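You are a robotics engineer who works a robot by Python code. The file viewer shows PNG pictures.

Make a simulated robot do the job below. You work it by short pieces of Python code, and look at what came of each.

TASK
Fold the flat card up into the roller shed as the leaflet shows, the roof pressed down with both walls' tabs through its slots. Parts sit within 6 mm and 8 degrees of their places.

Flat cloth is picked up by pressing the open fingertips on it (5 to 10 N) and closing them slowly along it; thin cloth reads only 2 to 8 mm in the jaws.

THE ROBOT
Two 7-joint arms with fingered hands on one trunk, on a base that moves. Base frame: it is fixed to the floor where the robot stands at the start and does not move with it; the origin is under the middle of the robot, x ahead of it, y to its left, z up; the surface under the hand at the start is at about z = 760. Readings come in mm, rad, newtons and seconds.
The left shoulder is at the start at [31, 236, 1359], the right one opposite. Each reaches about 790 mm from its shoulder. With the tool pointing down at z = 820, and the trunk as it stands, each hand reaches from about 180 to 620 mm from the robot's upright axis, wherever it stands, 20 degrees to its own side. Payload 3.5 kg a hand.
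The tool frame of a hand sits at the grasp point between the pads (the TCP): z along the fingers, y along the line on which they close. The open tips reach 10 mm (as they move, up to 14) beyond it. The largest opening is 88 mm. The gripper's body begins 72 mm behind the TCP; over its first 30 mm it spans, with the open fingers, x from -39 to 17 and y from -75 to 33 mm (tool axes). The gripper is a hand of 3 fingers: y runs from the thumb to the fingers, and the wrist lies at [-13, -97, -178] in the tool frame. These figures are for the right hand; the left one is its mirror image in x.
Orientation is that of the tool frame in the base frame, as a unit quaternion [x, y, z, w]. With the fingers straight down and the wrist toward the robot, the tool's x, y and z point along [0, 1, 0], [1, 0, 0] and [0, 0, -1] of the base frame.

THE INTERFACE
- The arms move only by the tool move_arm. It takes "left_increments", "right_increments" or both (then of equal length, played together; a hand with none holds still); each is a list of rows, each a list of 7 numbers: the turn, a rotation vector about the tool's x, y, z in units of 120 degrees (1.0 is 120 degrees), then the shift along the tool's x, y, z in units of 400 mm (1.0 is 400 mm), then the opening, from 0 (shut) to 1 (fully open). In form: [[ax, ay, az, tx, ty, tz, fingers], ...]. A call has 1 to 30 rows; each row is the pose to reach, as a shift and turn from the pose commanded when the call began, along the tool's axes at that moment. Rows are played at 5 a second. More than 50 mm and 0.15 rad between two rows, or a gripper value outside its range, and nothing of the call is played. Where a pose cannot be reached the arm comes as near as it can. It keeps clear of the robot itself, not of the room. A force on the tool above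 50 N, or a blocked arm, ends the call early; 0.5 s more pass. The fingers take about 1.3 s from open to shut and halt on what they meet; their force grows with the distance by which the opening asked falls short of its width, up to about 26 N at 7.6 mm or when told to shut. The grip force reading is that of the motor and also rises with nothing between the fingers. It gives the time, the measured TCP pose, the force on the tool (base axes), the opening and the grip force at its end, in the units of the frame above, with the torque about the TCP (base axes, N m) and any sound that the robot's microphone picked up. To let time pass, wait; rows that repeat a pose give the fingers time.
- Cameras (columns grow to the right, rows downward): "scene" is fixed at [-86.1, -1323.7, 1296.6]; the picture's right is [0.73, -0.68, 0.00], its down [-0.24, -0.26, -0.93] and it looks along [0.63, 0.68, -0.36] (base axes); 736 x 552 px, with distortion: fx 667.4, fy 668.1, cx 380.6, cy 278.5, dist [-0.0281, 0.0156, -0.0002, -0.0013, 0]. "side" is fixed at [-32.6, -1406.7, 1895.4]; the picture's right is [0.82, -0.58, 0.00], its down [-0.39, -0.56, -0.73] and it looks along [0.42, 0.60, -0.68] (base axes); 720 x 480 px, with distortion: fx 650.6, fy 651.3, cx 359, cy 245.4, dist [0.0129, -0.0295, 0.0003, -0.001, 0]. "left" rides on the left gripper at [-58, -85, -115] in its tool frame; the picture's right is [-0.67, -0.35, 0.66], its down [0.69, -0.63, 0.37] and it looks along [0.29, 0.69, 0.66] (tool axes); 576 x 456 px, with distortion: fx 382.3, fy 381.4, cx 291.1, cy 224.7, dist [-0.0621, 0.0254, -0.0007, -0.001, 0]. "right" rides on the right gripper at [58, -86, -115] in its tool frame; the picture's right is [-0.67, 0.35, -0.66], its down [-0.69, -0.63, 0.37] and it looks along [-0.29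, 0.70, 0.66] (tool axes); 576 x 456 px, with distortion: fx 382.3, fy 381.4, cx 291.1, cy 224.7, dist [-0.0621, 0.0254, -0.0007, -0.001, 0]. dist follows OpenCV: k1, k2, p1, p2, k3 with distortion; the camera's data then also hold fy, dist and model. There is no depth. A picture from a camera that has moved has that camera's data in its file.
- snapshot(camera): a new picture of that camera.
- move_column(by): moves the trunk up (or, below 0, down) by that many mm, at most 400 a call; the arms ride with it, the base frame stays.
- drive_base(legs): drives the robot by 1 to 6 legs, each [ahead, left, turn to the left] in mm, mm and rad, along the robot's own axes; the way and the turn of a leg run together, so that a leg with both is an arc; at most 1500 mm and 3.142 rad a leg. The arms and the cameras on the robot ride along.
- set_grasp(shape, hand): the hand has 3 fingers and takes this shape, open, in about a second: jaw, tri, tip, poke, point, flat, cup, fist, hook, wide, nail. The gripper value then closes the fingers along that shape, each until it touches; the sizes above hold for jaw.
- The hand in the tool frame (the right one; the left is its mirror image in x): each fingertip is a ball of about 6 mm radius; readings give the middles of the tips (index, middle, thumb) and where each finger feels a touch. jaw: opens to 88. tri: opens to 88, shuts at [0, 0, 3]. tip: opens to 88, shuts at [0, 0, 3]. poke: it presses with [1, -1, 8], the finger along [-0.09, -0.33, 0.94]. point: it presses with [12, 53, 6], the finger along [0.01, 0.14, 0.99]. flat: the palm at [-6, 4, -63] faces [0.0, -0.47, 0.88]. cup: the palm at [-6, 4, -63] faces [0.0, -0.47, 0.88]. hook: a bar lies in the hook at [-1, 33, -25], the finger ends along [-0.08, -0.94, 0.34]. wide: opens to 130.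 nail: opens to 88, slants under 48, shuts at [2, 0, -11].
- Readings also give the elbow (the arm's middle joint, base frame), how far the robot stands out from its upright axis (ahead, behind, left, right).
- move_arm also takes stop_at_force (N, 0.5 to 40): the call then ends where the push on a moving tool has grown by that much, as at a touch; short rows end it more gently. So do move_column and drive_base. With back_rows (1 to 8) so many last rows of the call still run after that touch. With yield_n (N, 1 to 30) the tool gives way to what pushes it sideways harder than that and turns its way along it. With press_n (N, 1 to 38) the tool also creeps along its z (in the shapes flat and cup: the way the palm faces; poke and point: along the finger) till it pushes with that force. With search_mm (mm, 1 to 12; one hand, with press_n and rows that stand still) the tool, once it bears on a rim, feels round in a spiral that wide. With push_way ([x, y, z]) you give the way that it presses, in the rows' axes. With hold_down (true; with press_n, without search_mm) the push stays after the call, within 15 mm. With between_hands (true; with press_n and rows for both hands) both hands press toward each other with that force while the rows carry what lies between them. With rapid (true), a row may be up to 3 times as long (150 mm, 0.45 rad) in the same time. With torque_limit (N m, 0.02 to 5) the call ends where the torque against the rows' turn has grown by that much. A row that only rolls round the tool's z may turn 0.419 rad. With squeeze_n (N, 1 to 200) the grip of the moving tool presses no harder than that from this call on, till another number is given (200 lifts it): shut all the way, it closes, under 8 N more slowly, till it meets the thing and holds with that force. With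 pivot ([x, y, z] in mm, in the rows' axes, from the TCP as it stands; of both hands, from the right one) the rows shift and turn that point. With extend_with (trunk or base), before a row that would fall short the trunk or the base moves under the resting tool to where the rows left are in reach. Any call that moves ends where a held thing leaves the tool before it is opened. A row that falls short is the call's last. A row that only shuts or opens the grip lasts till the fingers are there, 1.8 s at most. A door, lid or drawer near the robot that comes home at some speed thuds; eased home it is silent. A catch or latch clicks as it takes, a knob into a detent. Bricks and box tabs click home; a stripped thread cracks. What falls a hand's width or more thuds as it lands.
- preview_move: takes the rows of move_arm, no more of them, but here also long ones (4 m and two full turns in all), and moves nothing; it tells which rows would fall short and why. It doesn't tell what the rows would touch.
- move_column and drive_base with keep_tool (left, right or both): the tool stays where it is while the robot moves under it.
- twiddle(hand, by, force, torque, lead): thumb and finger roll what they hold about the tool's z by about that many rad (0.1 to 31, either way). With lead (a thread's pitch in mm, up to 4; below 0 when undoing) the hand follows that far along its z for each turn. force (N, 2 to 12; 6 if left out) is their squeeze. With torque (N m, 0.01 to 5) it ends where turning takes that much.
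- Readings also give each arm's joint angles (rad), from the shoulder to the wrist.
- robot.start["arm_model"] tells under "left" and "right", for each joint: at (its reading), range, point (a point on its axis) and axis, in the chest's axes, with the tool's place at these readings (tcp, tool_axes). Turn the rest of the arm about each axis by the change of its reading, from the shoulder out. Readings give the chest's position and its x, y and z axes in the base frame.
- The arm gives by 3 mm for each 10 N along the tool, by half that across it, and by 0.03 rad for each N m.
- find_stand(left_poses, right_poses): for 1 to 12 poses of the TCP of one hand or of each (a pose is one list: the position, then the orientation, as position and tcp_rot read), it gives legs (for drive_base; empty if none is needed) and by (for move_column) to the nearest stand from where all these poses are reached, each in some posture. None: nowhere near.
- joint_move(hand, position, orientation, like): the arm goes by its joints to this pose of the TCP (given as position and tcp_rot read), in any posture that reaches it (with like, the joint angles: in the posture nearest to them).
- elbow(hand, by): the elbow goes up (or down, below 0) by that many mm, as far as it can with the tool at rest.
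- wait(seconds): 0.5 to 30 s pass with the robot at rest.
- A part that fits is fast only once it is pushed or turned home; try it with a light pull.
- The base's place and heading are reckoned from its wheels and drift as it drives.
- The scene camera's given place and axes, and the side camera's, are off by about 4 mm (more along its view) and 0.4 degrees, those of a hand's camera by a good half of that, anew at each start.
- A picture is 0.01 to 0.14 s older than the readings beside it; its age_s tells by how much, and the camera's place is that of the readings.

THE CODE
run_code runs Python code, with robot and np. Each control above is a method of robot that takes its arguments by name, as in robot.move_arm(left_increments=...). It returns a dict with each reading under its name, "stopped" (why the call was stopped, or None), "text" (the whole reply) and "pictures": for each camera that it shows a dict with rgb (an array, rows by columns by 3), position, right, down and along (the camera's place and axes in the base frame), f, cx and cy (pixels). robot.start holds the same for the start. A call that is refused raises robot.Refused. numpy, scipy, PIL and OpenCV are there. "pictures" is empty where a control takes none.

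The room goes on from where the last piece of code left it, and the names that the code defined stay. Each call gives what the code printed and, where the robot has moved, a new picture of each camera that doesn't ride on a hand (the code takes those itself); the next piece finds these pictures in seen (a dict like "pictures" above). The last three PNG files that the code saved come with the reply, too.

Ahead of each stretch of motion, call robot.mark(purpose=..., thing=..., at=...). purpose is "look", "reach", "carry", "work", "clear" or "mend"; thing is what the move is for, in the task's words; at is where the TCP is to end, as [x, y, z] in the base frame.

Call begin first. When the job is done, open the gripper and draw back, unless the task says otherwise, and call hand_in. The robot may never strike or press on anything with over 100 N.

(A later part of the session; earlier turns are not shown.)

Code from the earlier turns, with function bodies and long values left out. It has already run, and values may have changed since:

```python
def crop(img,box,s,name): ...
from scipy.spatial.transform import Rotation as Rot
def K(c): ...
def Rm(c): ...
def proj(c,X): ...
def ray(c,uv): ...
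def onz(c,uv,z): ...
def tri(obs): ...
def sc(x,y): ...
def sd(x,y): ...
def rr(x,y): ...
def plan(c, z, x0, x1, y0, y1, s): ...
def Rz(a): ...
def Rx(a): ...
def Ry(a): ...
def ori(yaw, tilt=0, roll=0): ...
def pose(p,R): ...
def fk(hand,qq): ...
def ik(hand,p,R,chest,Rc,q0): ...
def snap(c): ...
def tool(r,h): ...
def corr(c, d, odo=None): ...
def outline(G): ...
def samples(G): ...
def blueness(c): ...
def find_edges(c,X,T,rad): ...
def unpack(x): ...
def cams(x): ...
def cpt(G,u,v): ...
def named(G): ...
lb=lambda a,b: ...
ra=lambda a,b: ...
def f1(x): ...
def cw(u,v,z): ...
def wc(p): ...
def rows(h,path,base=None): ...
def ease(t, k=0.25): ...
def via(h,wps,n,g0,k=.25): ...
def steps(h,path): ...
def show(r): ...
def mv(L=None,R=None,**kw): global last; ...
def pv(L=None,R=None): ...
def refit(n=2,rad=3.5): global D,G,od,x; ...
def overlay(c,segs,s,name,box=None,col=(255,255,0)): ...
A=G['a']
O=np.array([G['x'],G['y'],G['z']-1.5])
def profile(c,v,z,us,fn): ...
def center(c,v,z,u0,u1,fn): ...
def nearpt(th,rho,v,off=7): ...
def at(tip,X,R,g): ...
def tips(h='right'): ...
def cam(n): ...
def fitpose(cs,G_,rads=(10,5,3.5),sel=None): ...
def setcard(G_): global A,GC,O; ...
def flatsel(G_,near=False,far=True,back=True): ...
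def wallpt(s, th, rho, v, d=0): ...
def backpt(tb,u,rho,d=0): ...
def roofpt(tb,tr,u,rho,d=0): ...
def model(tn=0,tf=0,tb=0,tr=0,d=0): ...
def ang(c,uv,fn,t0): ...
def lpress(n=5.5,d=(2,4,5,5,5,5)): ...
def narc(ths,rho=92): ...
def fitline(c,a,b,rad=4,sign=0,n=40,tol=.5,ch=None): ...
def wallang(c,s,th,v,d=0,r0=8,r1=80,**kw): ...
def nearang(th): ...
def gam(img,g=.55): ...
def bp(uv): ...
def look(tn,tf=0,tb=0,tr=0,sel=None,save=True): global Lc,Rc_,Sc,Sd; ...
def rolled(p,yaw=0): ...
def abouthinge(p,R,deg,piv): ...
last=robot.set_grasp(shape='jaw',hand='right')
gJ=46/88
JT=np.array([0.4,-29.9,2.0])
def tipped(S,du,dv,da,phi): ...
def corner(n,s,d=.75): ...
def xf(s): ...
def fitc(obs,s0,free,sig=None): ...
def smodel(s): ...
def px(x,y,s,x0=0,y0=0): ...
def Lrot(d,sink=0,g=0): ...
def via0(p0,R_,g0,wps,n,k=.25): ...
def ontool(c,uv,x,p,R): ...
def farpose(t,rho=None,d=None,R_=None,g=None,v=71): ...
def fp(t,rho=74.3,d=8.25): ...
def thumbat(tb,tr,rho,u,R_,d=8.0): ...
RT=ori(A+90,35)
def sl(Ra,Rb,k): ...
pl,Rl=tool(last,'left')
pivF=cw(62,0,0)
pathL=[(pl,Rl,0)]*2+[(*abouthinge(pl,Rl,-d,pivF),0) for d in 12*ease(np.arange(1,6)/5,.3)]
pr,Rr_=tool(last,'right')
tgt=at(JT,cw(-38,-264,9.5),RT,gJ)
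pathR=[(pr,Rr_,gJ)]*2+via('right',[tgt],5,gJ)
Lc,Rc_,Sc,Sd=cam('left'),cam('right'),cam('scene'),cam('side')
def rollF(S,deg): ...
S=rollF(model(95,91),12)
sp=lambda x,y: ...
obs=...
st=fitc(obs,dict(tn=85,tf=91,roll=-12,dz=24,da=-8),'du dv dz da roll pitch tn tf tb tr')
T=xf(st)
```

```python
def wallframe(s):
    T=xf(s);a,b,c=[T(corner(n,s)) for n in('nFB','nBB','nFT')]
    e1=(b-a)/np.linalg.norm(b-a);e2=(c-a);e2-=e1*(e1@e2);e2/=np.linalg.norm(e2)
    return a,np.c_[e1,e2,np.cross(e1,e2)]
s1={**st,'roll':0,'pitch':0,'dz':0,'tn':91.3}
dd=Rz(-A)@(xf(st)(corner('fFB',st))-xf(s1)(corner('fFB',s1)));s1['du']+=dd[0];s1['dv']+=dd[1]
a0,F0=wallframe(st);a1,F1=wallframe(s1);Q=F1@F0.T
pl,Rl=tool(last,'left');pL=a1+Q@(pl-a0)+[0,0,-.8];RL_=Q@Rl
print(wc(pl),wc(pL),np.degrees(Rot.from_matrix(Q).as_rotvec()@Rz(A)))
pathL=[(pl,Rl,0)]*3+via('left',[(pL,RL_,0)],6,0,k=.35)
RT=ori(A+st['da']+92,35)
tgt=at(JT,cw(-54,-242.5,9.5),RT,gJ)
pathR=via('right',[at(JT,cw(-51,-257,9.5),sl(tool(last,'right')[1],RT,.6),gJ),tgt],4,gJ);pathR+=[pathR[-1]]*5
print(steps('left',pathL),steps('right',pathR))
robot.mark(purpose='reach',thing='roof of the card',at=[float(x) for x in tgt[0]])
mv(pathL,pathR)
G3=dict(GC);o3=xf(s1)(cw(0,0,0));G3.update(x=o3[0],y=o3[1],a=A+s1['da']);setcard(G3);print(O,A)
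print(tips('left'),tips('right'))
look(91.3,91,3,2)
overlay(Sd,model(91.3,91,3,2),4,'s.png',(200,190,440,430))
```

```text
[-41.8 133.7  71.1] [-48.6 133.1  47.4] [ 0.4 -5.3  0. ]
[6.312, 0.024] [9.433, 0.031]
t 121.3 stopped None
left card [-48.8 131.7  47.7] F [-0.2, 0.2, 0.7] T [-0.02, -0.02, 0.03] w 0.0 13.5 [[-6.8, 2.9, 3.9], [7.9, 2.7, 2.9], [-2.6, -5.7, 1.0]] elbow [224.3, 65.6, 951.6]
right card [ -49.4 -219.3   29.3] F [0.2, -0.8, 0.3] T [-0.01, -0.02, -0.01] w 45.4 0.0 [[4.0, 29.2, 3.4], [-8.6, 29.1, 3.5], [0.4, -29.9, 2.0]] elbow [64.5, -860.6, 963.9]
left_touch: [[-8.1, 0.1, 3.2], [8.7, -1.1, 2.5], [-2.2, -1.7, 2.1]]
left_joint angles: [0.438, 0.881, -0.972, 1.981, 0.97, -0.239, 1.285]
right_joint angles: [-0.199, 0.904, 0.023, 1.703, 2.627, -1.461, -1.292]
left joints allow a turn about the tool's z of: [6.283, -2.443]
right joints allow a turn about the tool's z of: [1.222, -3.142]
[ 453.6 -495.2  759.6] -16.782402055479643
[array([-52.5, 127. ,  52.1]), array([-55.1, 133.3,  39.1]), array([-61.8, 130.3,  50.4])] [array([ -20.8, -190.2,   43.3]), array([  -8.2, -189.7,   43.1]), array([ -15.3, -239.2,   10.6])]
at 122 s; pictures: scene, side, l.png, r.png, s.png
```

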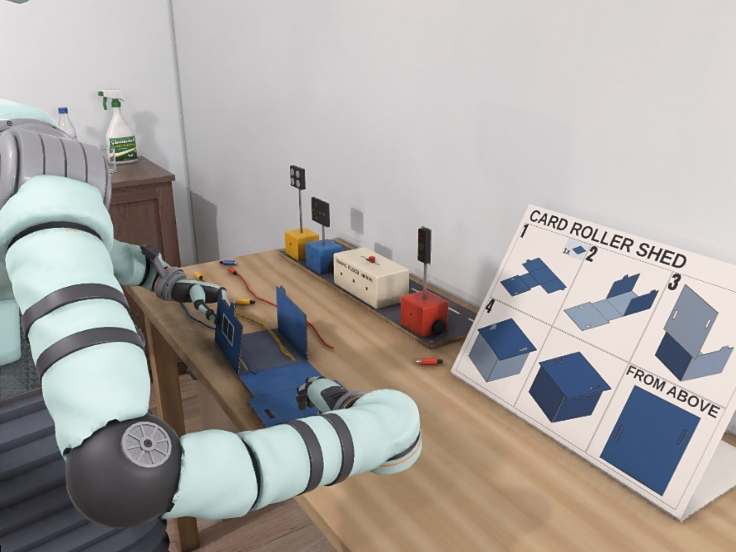

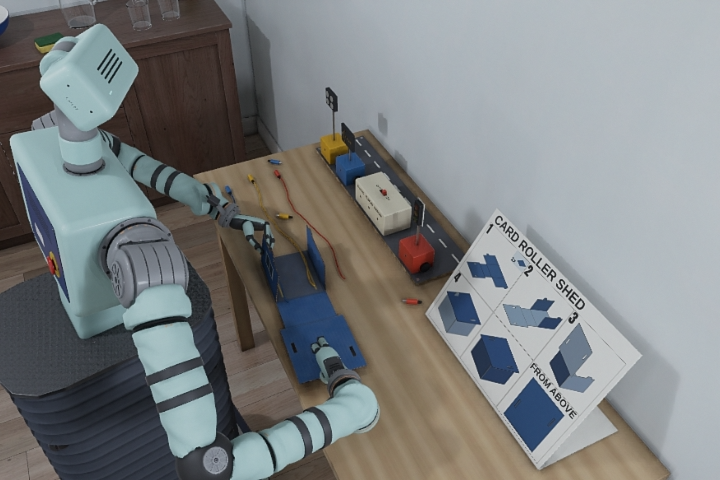

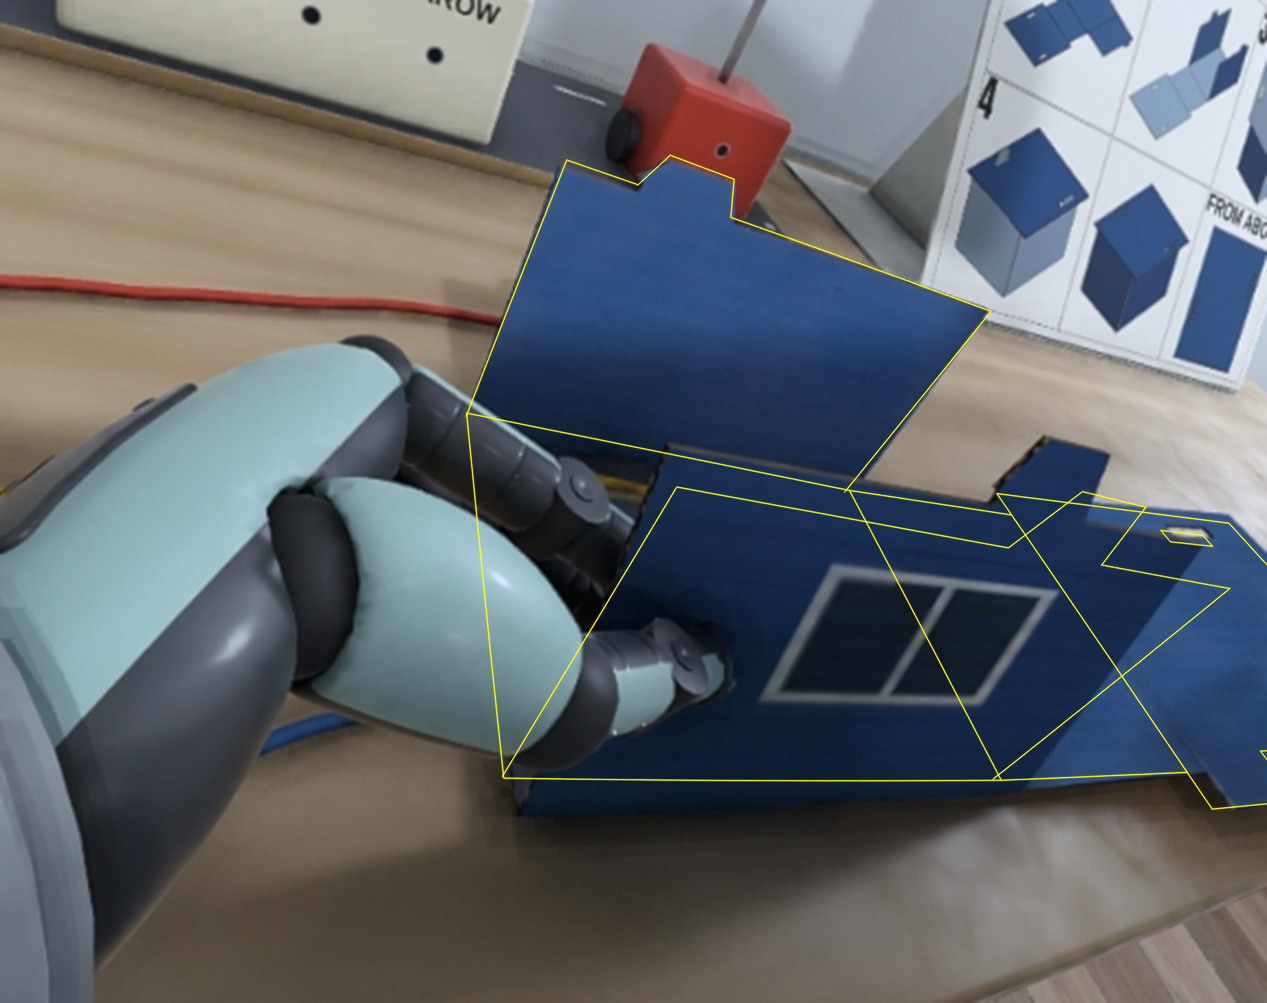

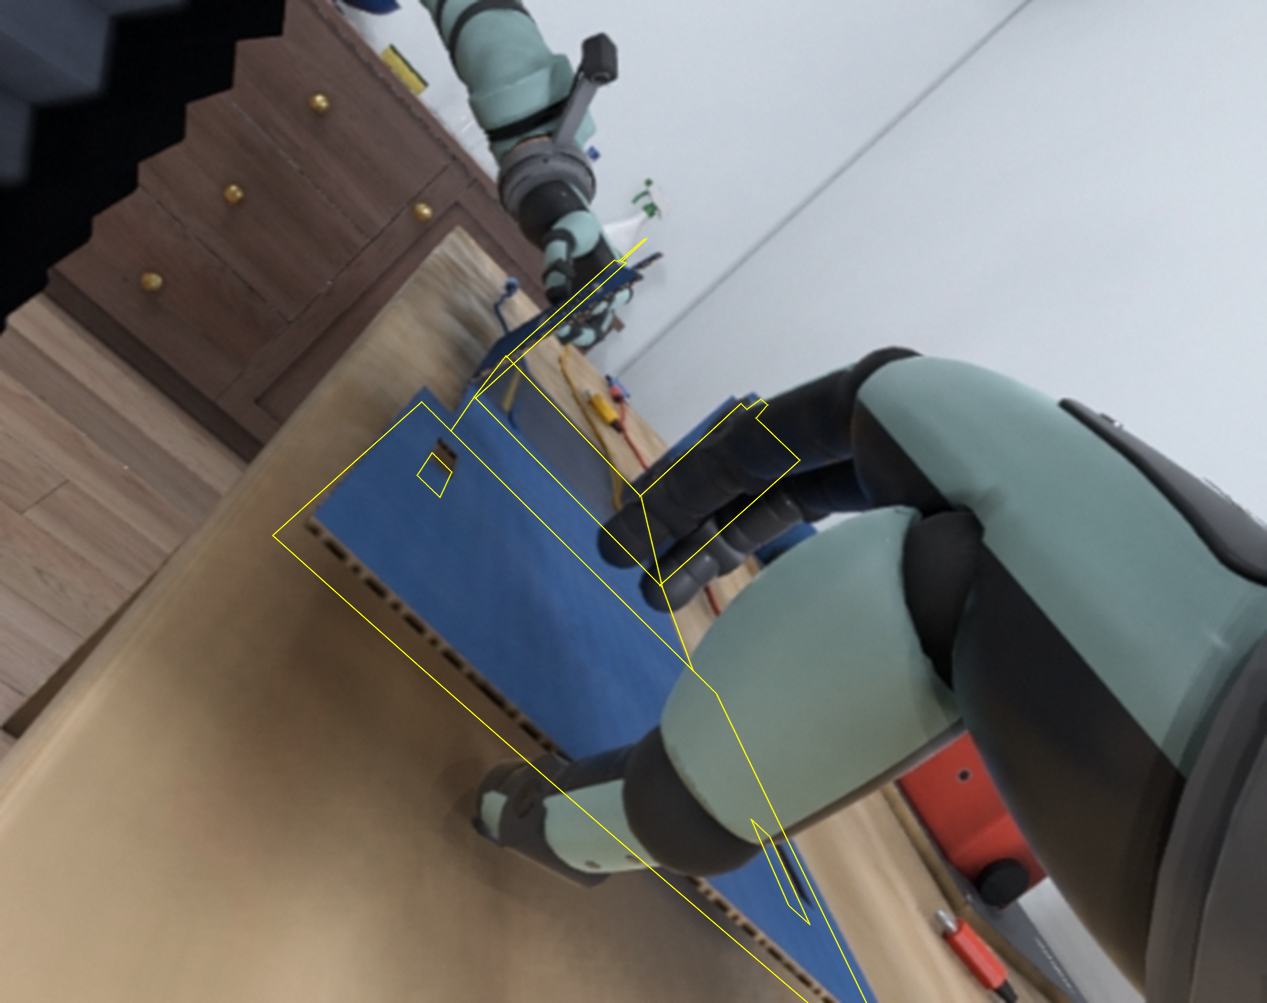

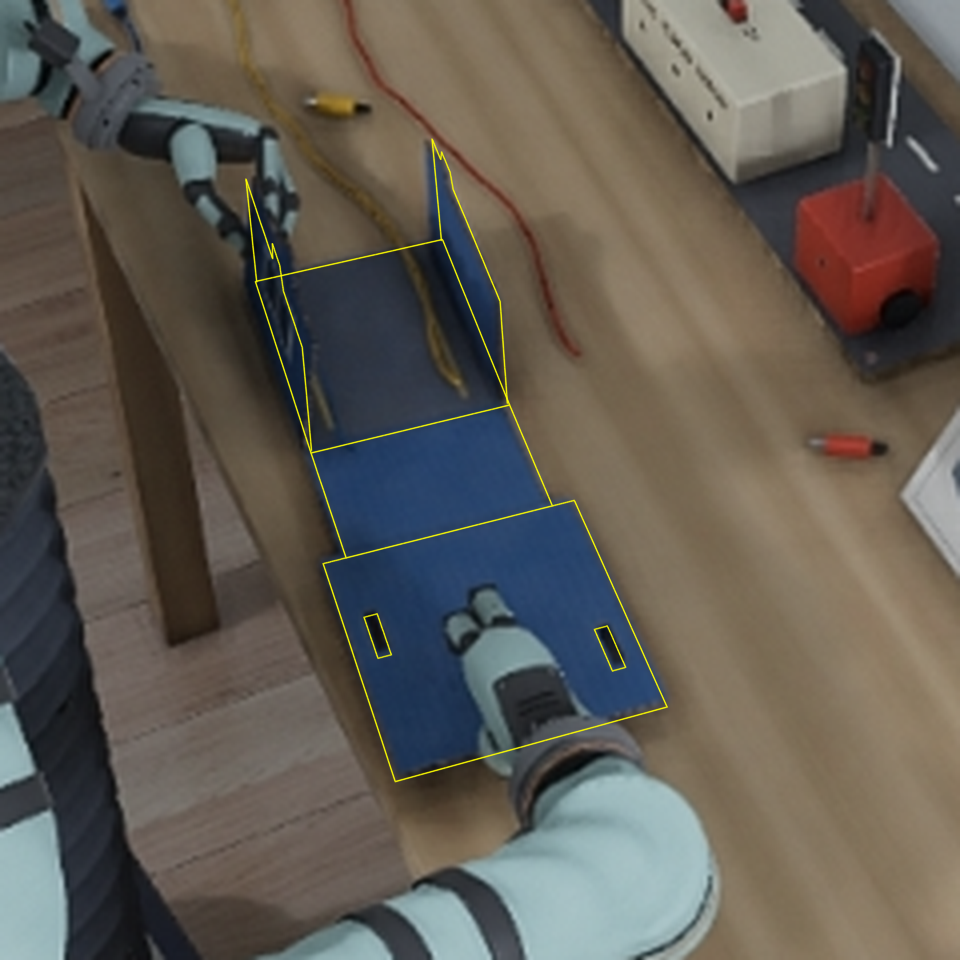

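```python
obs=[(Lc,'nFT',px(668,447,2.2)),(Lc,'nBT',px(1205,546,2.2)),(Lc,'nFB',px(520,816,2.2),1.2),(Lc,'nBB',px(1029,791,2.2),1.5),(Lc,'fFT',px(567,163,2.2),0),(Lc,'fBT',px(985,313,2.2),0),(Lc,'ntB',px(1106,455,2.2)),(Lc,'rnC',px(1232,806,2.2)),
(Rc_,'rnE',px(311,513,2.2),0),(Rc_,'rnC',px(424,386,2.2),0),(Rc_,'nBT',px(641,274,2.2)),(Sd,'fFT',px(424,144,4,200,190)),(Sd,'nBT',px(318,343,4,200,190))]
st=fitc(obs,dict(tn=100,tf=91,tb=3,tr=2),'du dv dz da roll pitch tn tf tb tr')
T=xf(st)
for n in 'nFB nBB fFB fBB rnE rfE rnC rfC'.split(): print(n,wc(T(corner(n,st))))
overlay(Lc,smodel(st),2,'l.png');overlay(Rc_,smodel(st),2,'r.png');overlay(Sc,smodel(st),7,'s.png',(200,270,360,430))
```

```text
{'du': -8.38, 'dv': -1.8, 'dz': 3.05, 'da': 1.4, 'roll': -1.67, 'pitch': -0.44, 'tn': 101.68, 'tf': 89.3, 'tb': 2.98, 'tr': 2.24}
[('nFT', [0.7, 0.4]), ('nBT', [-0.4, -0.2]), ('nFB', [-0.1, -0.6]), ('nBB', [-5.1, 1.0]), ('fFT', [-2.9, 1.5]), ('fBT', [1.3, -2.0]), ('ntB', [1.3, -0.0]), ('rnC', [0.0, 2.1]), ('rnE', [0.0, 0.0]), ('rnC', [0.2, -0.4]), ('nBT', [3.2, 3.2]), ('fFT', [0.5, -1.4]), ('nBT', [1.1, -0.6])]
nFB [-68.9 147.8   3.6]
nBB [-65.3   0.5   4.8]
fFB [ 51.1 150.7   0.2]
fBB [54.7  3.4  1.3]
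rnE [ -71.7 -250.    26.3]
rfE [  74.5 -246.5   22.1]
rnC [-76.  -88.4  10.3]
rfC [ 70.1 -84.8   6.1]
at 122 s; pictures: l.png, r.png, s.png
```

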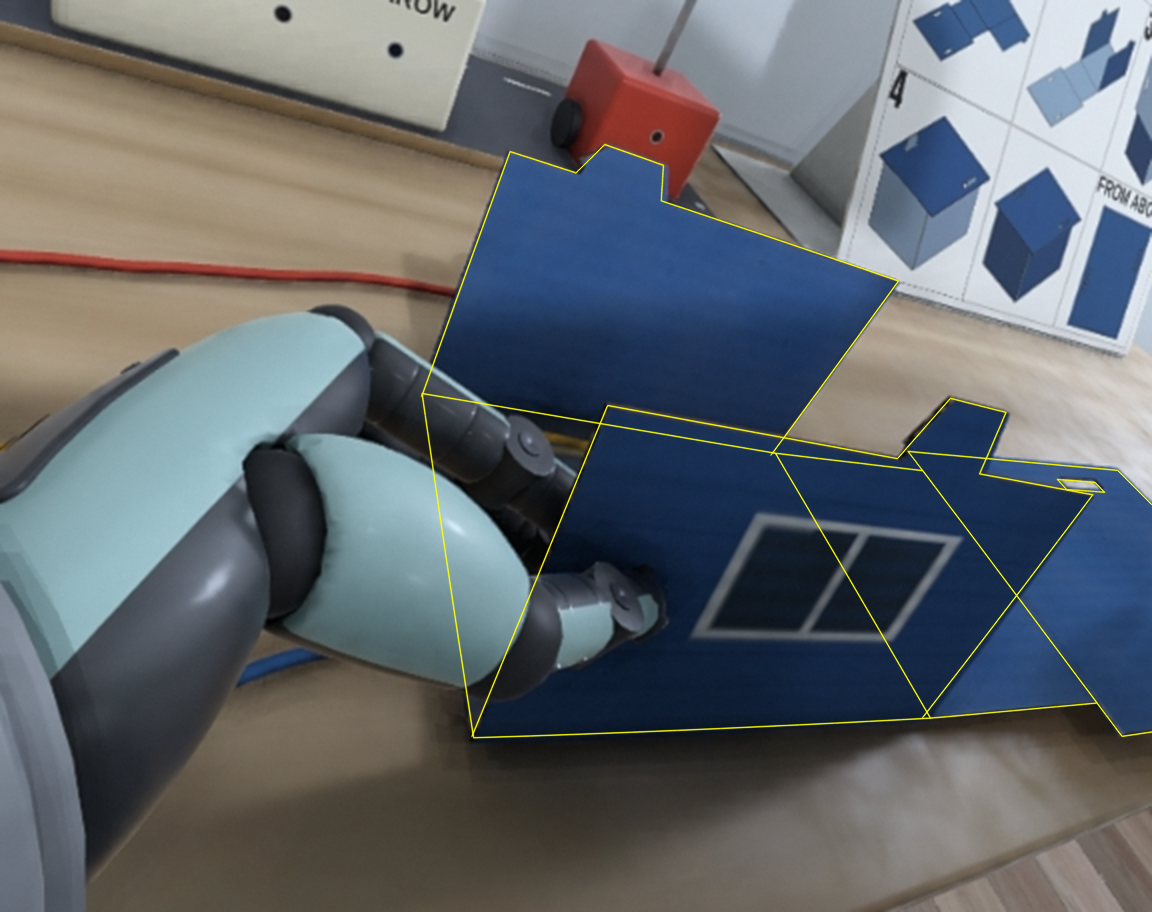

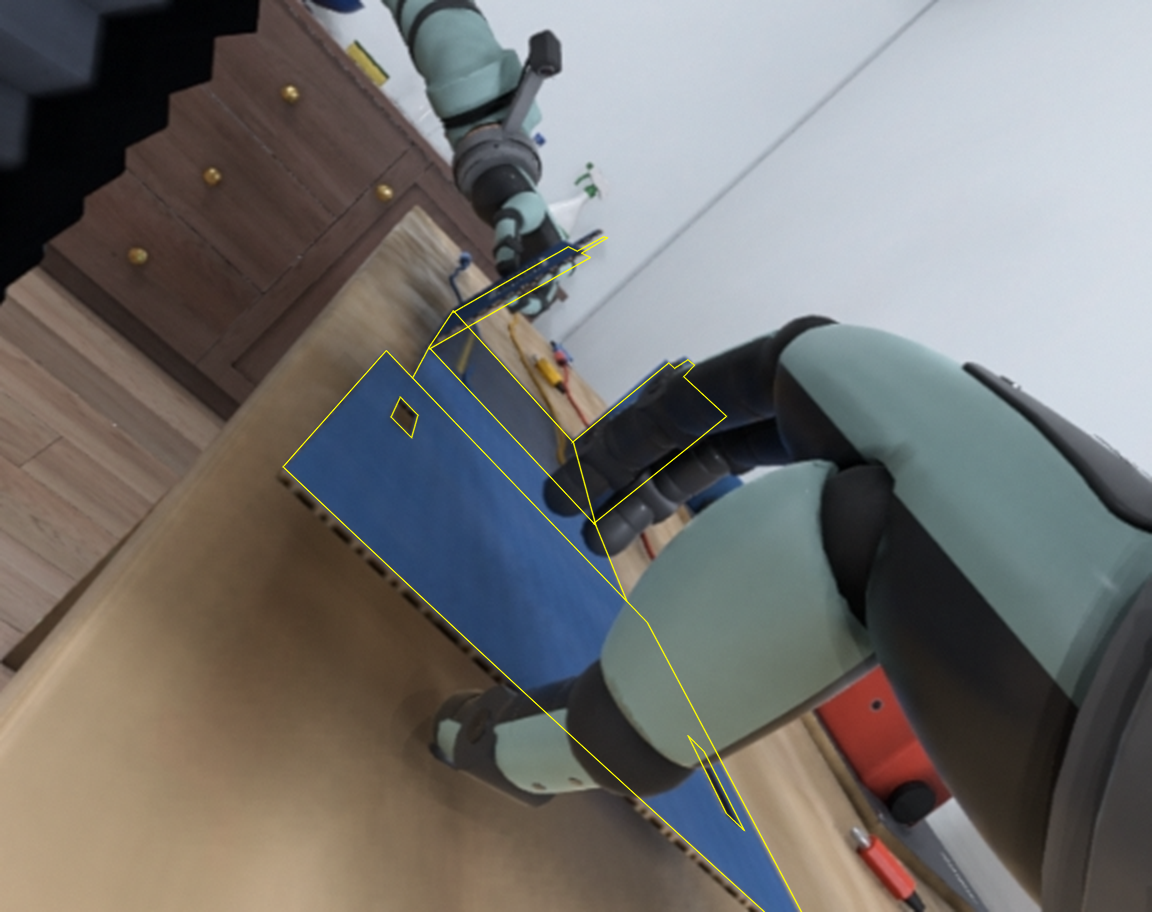

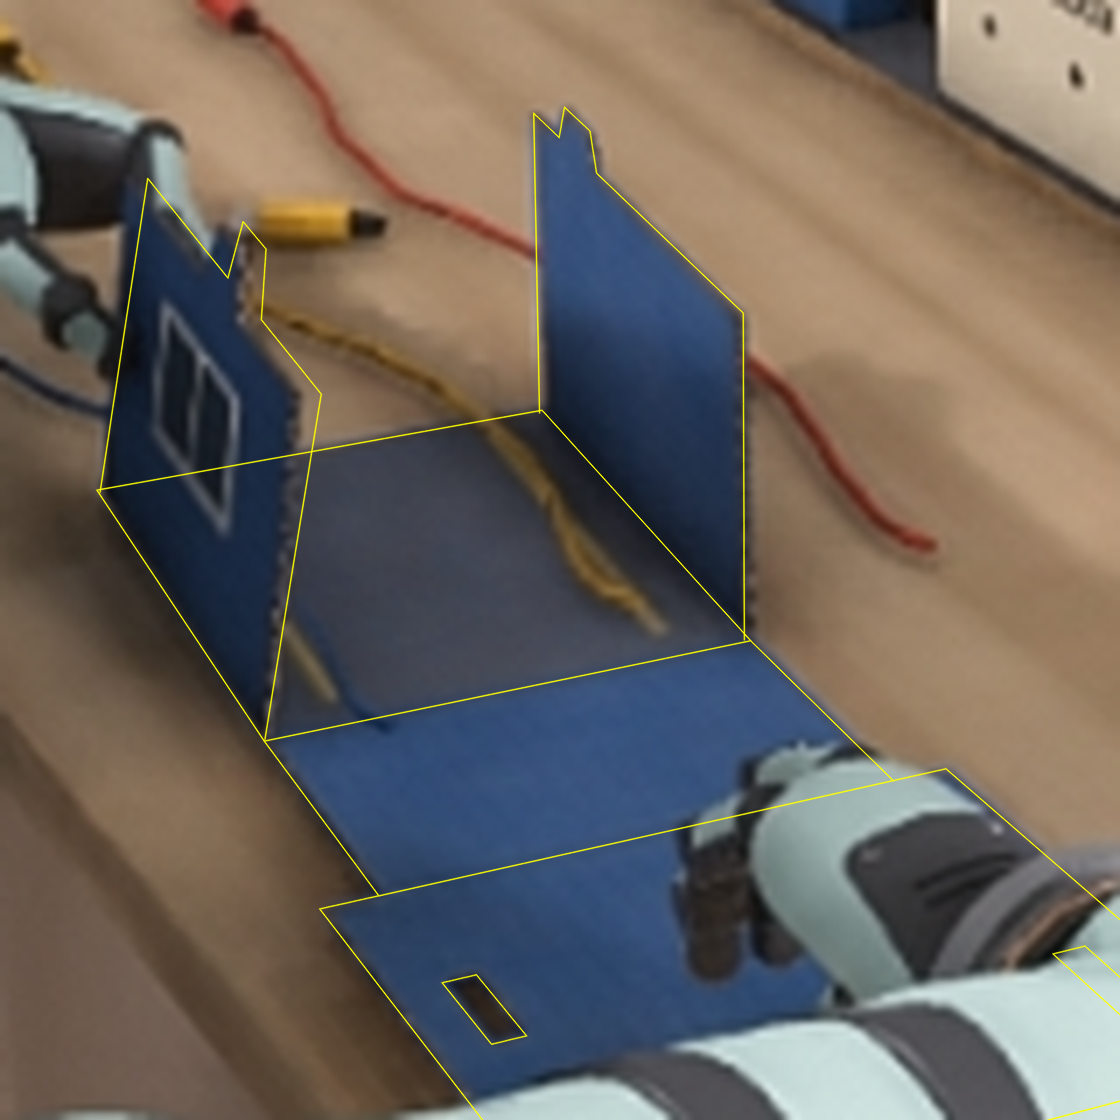

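```python
Lc0=Lc
Lc,Rc_,Sc,Sd=cam('left'),cam('right'),cam('scene'),cam('side')
print(np.abs(Lc['rgb'].astype(float)-Lc0['rgb']).mean(),wc(Lc['position']),wc(Lc0['position']))
overlay(Lc,smodel(st),2,'l.png');overlay(Rc_,smodel(st),5,'r.png',(130,90,330,250));overlay(Sc,smodel(st),7,'s.png',(200,270,360,430))
```

```text
9.142456292641326 [-142.9  208.3  158.5] [-142.9  208.3  158.4]
at 122 s; pictures: l.png, r.png, s.png
```

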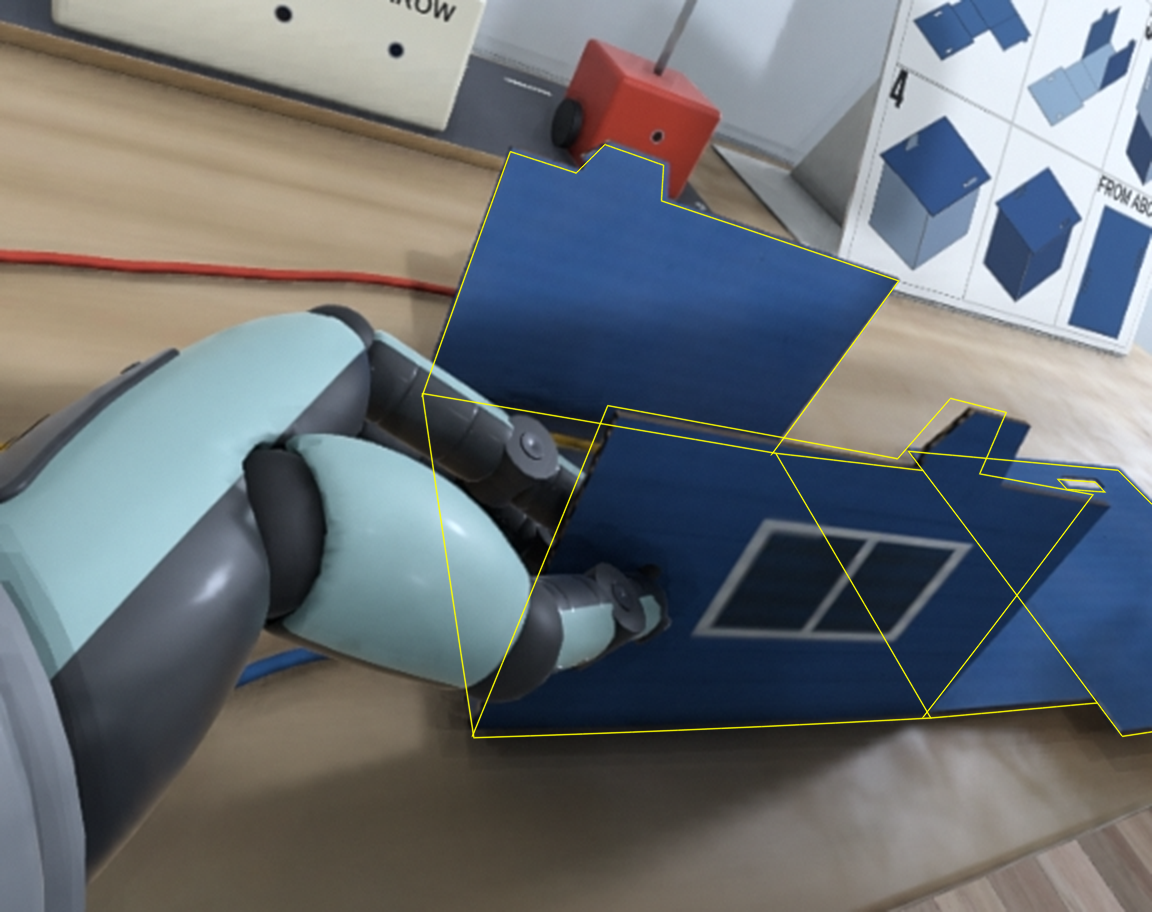

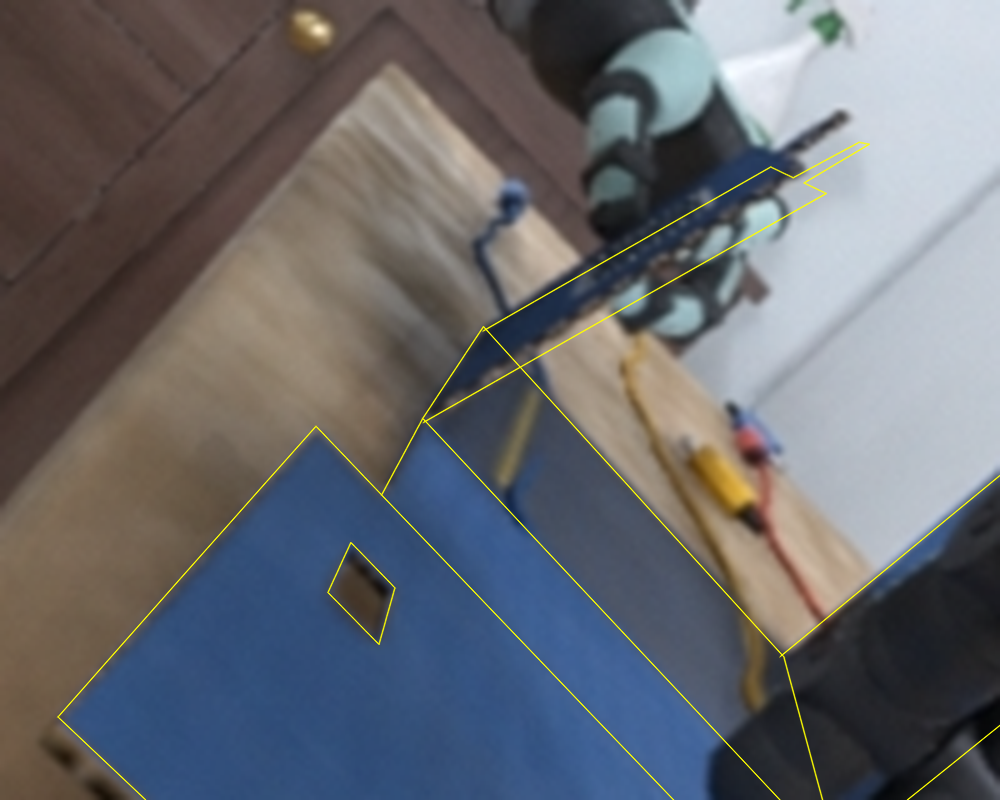

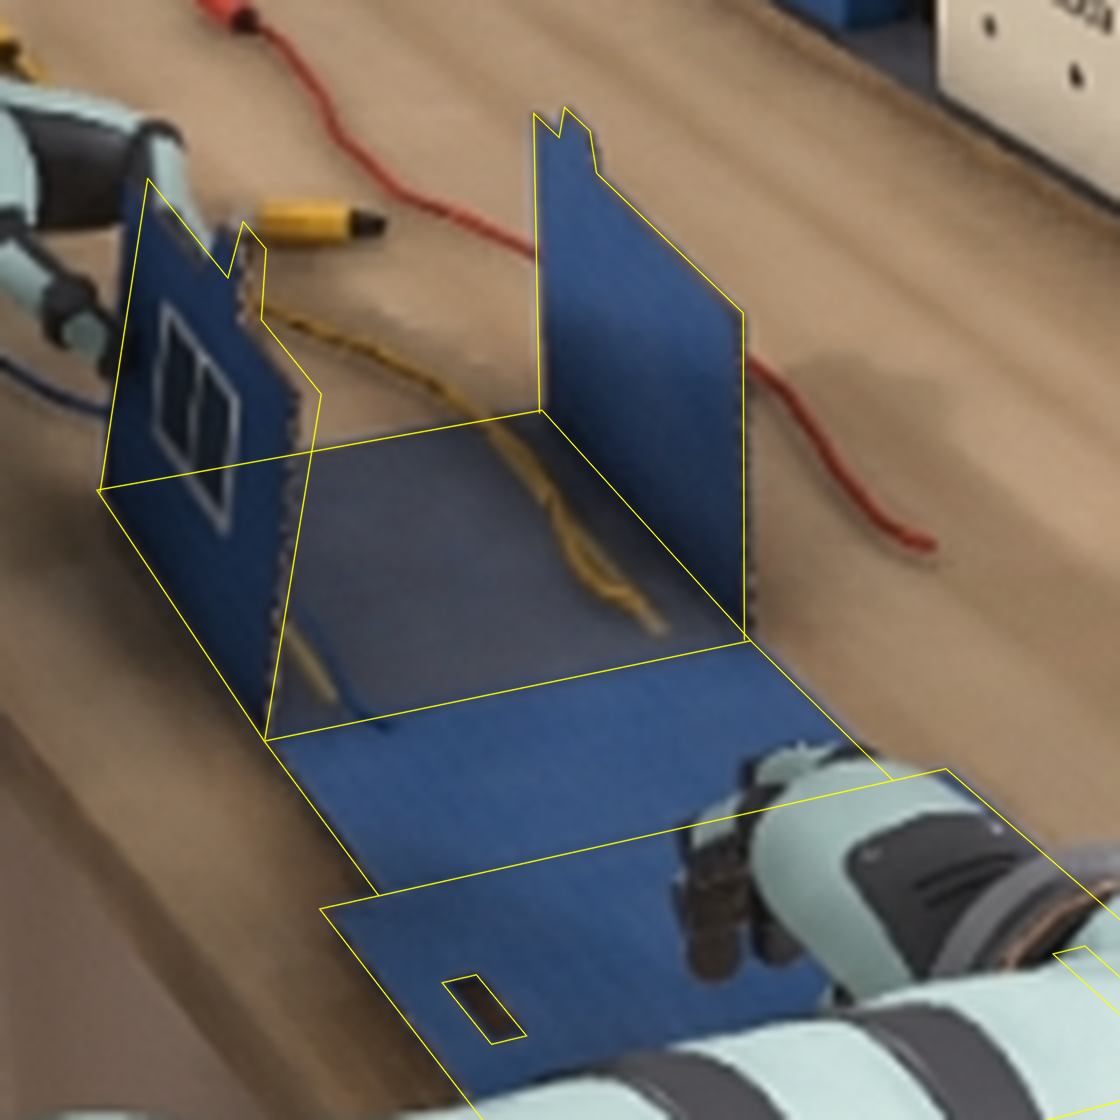

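```python
s7=lambda x,y:px(x,y,7,200,270);r5=lambda x,y:px(x,y,5,130,90)
obs=[(Lc,'nFT',px(615,412,2)),(Lc,'nBT',px(1108,505,2)),(Lc,'nFB',px(473,738,2),1.2),(Lc,'ntB',px(1027,425,2)),(Lc,'fFT',px(515,148,2),0),(Lc,'fBT',px(895,284,2),0),
(Rc_,'nBT',r5(797,161)),(Rc_,'nBB',r5(421,420)),(Rc_,'rnE',r5(58,716),0),(Rc_,'rnC',r5(316,426),0),
(Sc,'nFT',s7(130,181)),(Sc,'nBT',s7(297,396)),(Sc,'fFT',s7(533,113)),(Sc,'fBT',s7(745,313)),(Sc,'fBB',s7(750,640)),(Sc,'nBB',s7(263,740))]
st=fitc(obs,st,'du dv dz da roll pitch tn tf tb tr')
T=xf(st)
for n in 'nFB nBB fFB fBB rnE rfE'.split(): print(n,wc(T(corner(n,st))))
s1={**st,'roll':0,'pitch':0,'dz':0}
G3=dict(GC);o3=xf(s1)(cw(0,0,0));G3.update(x=o3[0],y=o3[1],a=A+s1['da']);setcard(G3);print(O,A)
print(tips('left'),tips('right'),wc(tool(last,'left')[0]))
```

```text
{'du': -8.14, 'dv': -1.03, 'dz': 4.12, 'da': 1.33, 'roll': -1.94, 'pitch': 0.13, 'tn': 98.49, 'tf': 89.77, 'tb': 3.53, 'tr': 2.2}
[('nFT', [2.8, 0.9]), ('nBT', [-0.2, 0.5]), ('nFB', [-0.9, -0.6]), ('ntB', [-0.2, -0.3]), ('fFT', [-1.8, 0.5]), ('fBT', [1.3, -0.7]), ('nBT', [2.9, 1.7]), ('nBB', [-0.1, -0.2]), ('rnE', [-0.1, -0.1]), ('rnC', [-0.0, -0.0]), ('nFT', [-0.3, -1.2]), ('nBT', [0.4, -0.2]), ('fFT', [0.4, -0.4]), ('fBT', [0.0, 0.4]), ('fBB', [-0.5, 0.1]), ('nBB', [-0.3, -0.2])]
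nFB [-68.6 148.6   4.9]
nBB [-65.2   1.2   4.6]
fFB [ 51.4 151.4   0.8]
fBB [54.8  4.   0.5]
rnE [ -71.7 -249.3   26. ]
rfE [  74.4 -245.9   21.1]
[ 448.8 -493.3  759.6] -15.452127257137443
[array([-44.4, 127.7,  52.1]), array([-46.8, 134.1,  39.1]), array([-53.7, 131.1,  50.4])] [array([ -20. , -190.1,   43.3]), array([  -7.4, -190. ,   43.1]), array([ -15.7, -239.3,   10.6])] [-48.4 133.5  47.7]
at 122 s; pictures: none, as the robot has not moved
```

```python
pl,Rl=tool(last,'left');piv=cw(-60,0,0.8);pd=pl+[0,0,-4.3]
pathL=[(pl+[0,0,-2.5],Rl,0),(pd,Rl,0),(pd,Rl,0)]+[(*abouthinge(pd,Rl,d,piv),0) for d in 9*ease(np.arange(1,5)/4,.3)]
robot.mark(purpose='work',thing='near side wall',at=[float(x) for x in pathL[-1][0]])
mv(L=pathL,press_n=4,hold_down=True,squeeze_n=8,push_way=(Rl.T@[0,0,-1.]).tolist())
print(tips('left'),tips('right'))
look(91.3,91,4,2)
overlay(Sc,model(91.3,91,4,2),7,'s.png',(200,270,360,430))
```

```text
t 123.4 stopped None
left card [-54.6 134.   45.5] F [1.0, -0.1, 5.1] T [-0.01, -0.01, -0.01] w 0.0 8.0 [[-4.8, 3.1, 3.9], [10.5, 3.5, 2.9], [-2.2, -6.9, 2.0]] elbow [212.1, 64.5, 945.5]
right card [ -15.8 -216.    29.3] F [0.2, -0.1, 0.4] T [0.02, 0.02, 0.01] w 45.6 0.0 [[4.0, 29.2, 3.4], [-8.6, 29.1, 3.5], [0.4, -29.9, 2.0]] elbow [68.9, -859.3, 962.1]
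left_still pressing with: 4
left_touch: [[-5.3, 0.0, 2.5], [9.8, -0.5, 2.2], [-2.5, -2.0, 3.2]]
left_joint angles: [0.391, 0.874, -0.993, 1.955, 0.859, -0.044, 1.136]
right_joint angles: [-0.199, 0.904, 0.023, 1.702, 2.627, -1.461, -1.292]
left joints allow a turn about the tool's z of: [6.283, -1.745]
[array([-51.1, 128.9,  48.7]), array([-50.8, 135.6,  34.9]), array([-61.3, 130.7,  46.5])] [array([ -20.2, -190.2,   43.3]), array([  -7.6, -190. ,   43.1]), array([ -15.9, -239.4,   10.6])]
at 123 s; pictures: scene, side, l.png, r.png, s.png
```

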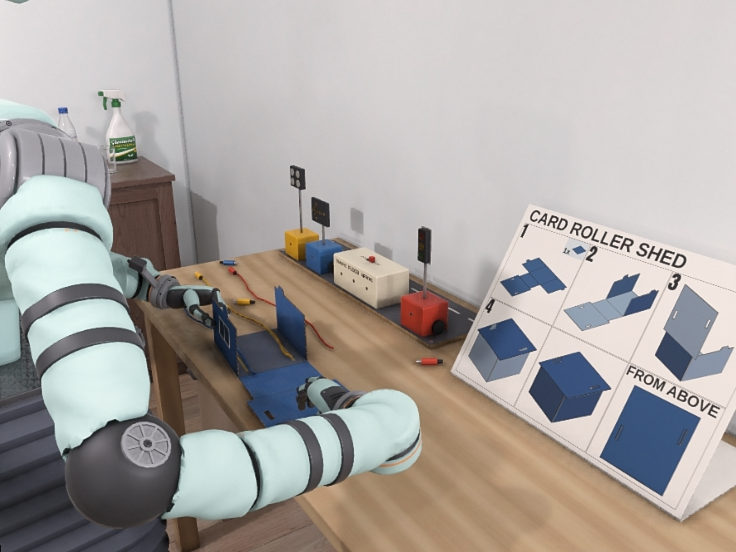

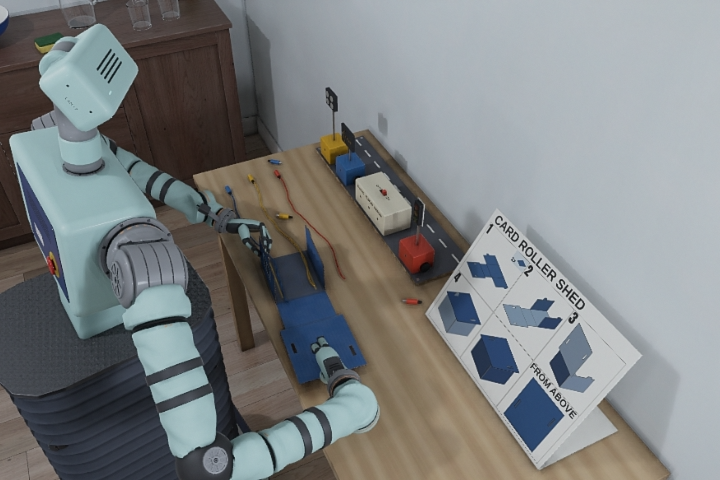

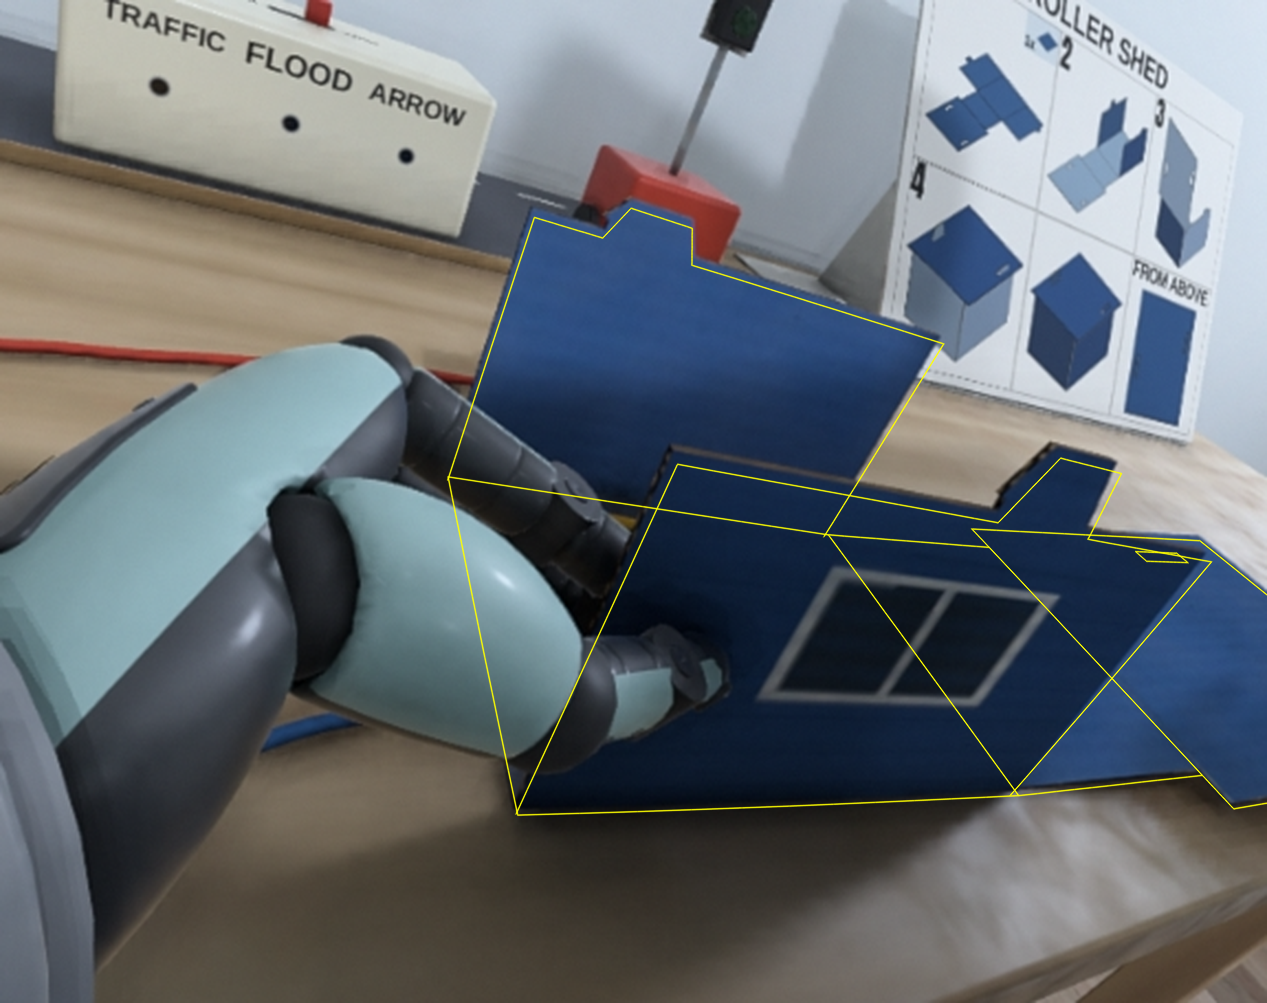

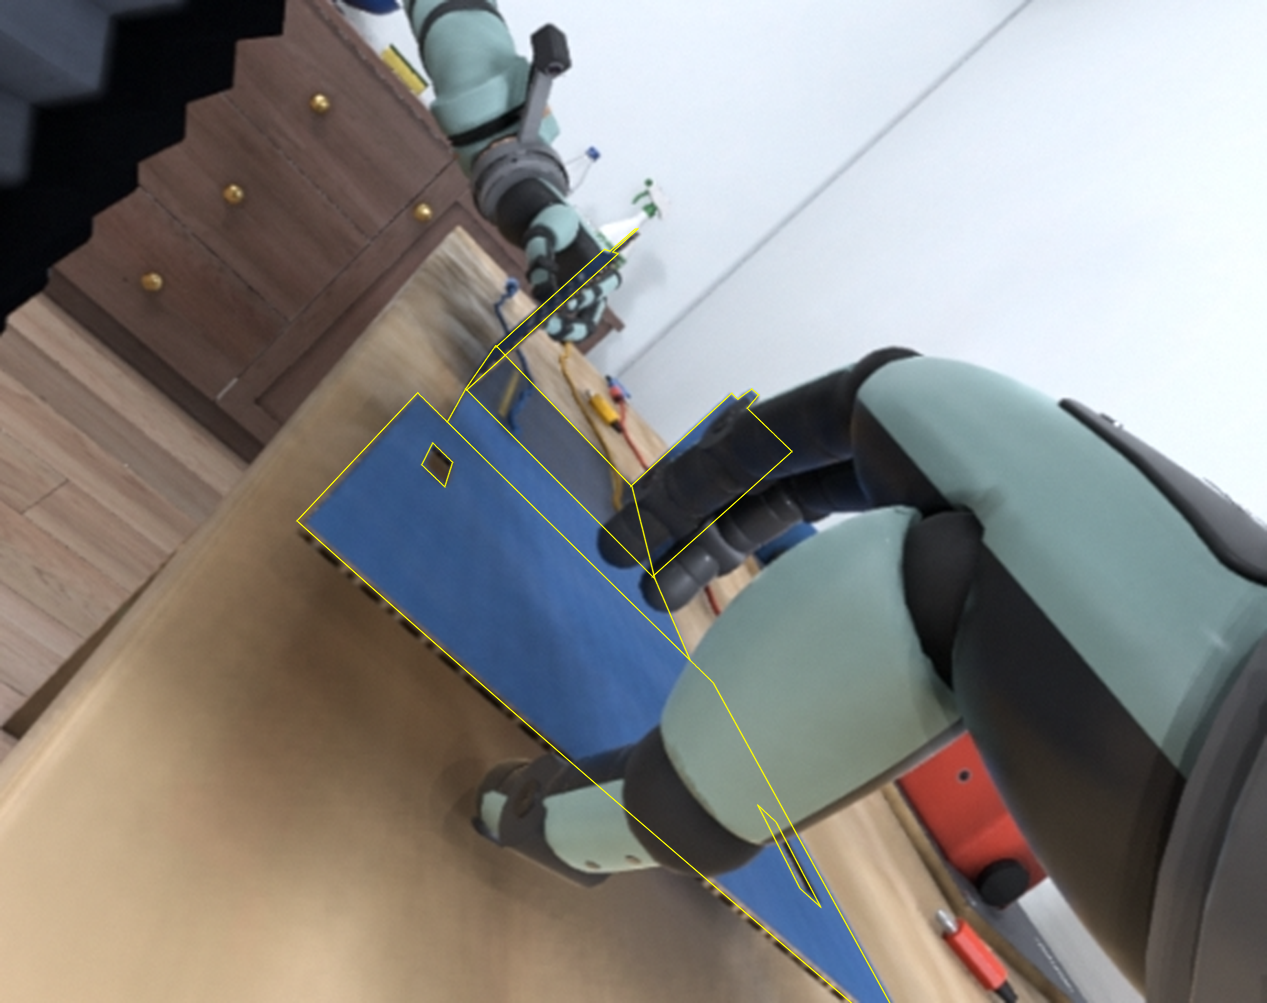

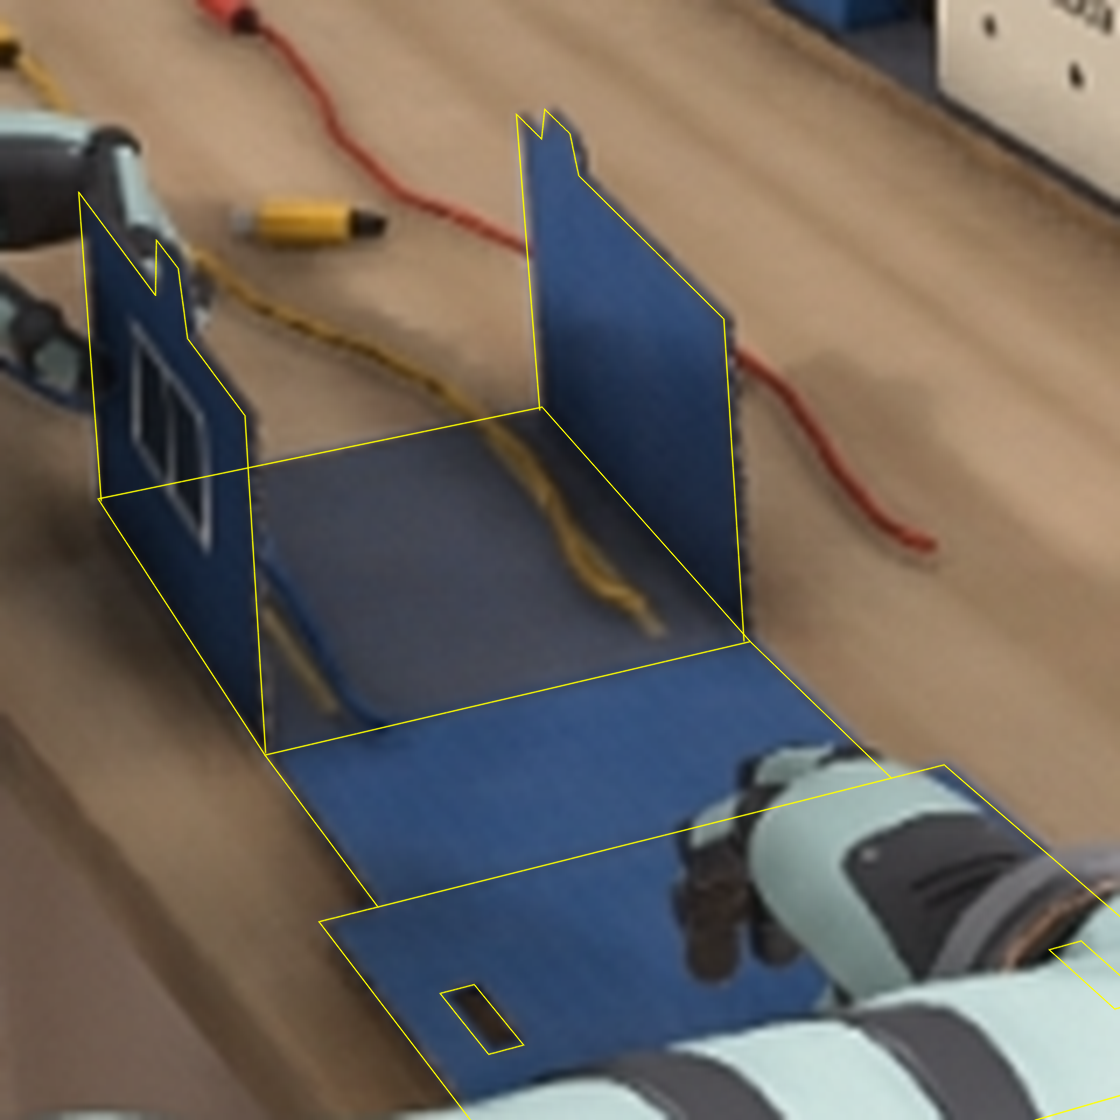

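```python
Lc,Rc_,Sc,Sd=cam('left'),cam('right'),cam('scene'),cam('side')
crop(gam(Rc_['rgb'],.7),(190,95,350,275),6,'r.png');crop(gam(Sc['rgb'],.7),(205,280,320,385),10,'s.png');crop(gam(Sd['rgb'],.7),(250,215,340,310),11,'l.png')
print(wc(Rc_['position']),wc(Sd['position']),wc(Sc['position']))
```

```text
[ -74.8 -355.6   75.9] [ -222.9 -1013.9  1134.3] [-296.6 -947.4  537.3]
at 123 s; pictures: r.png, s.png, l.png
```

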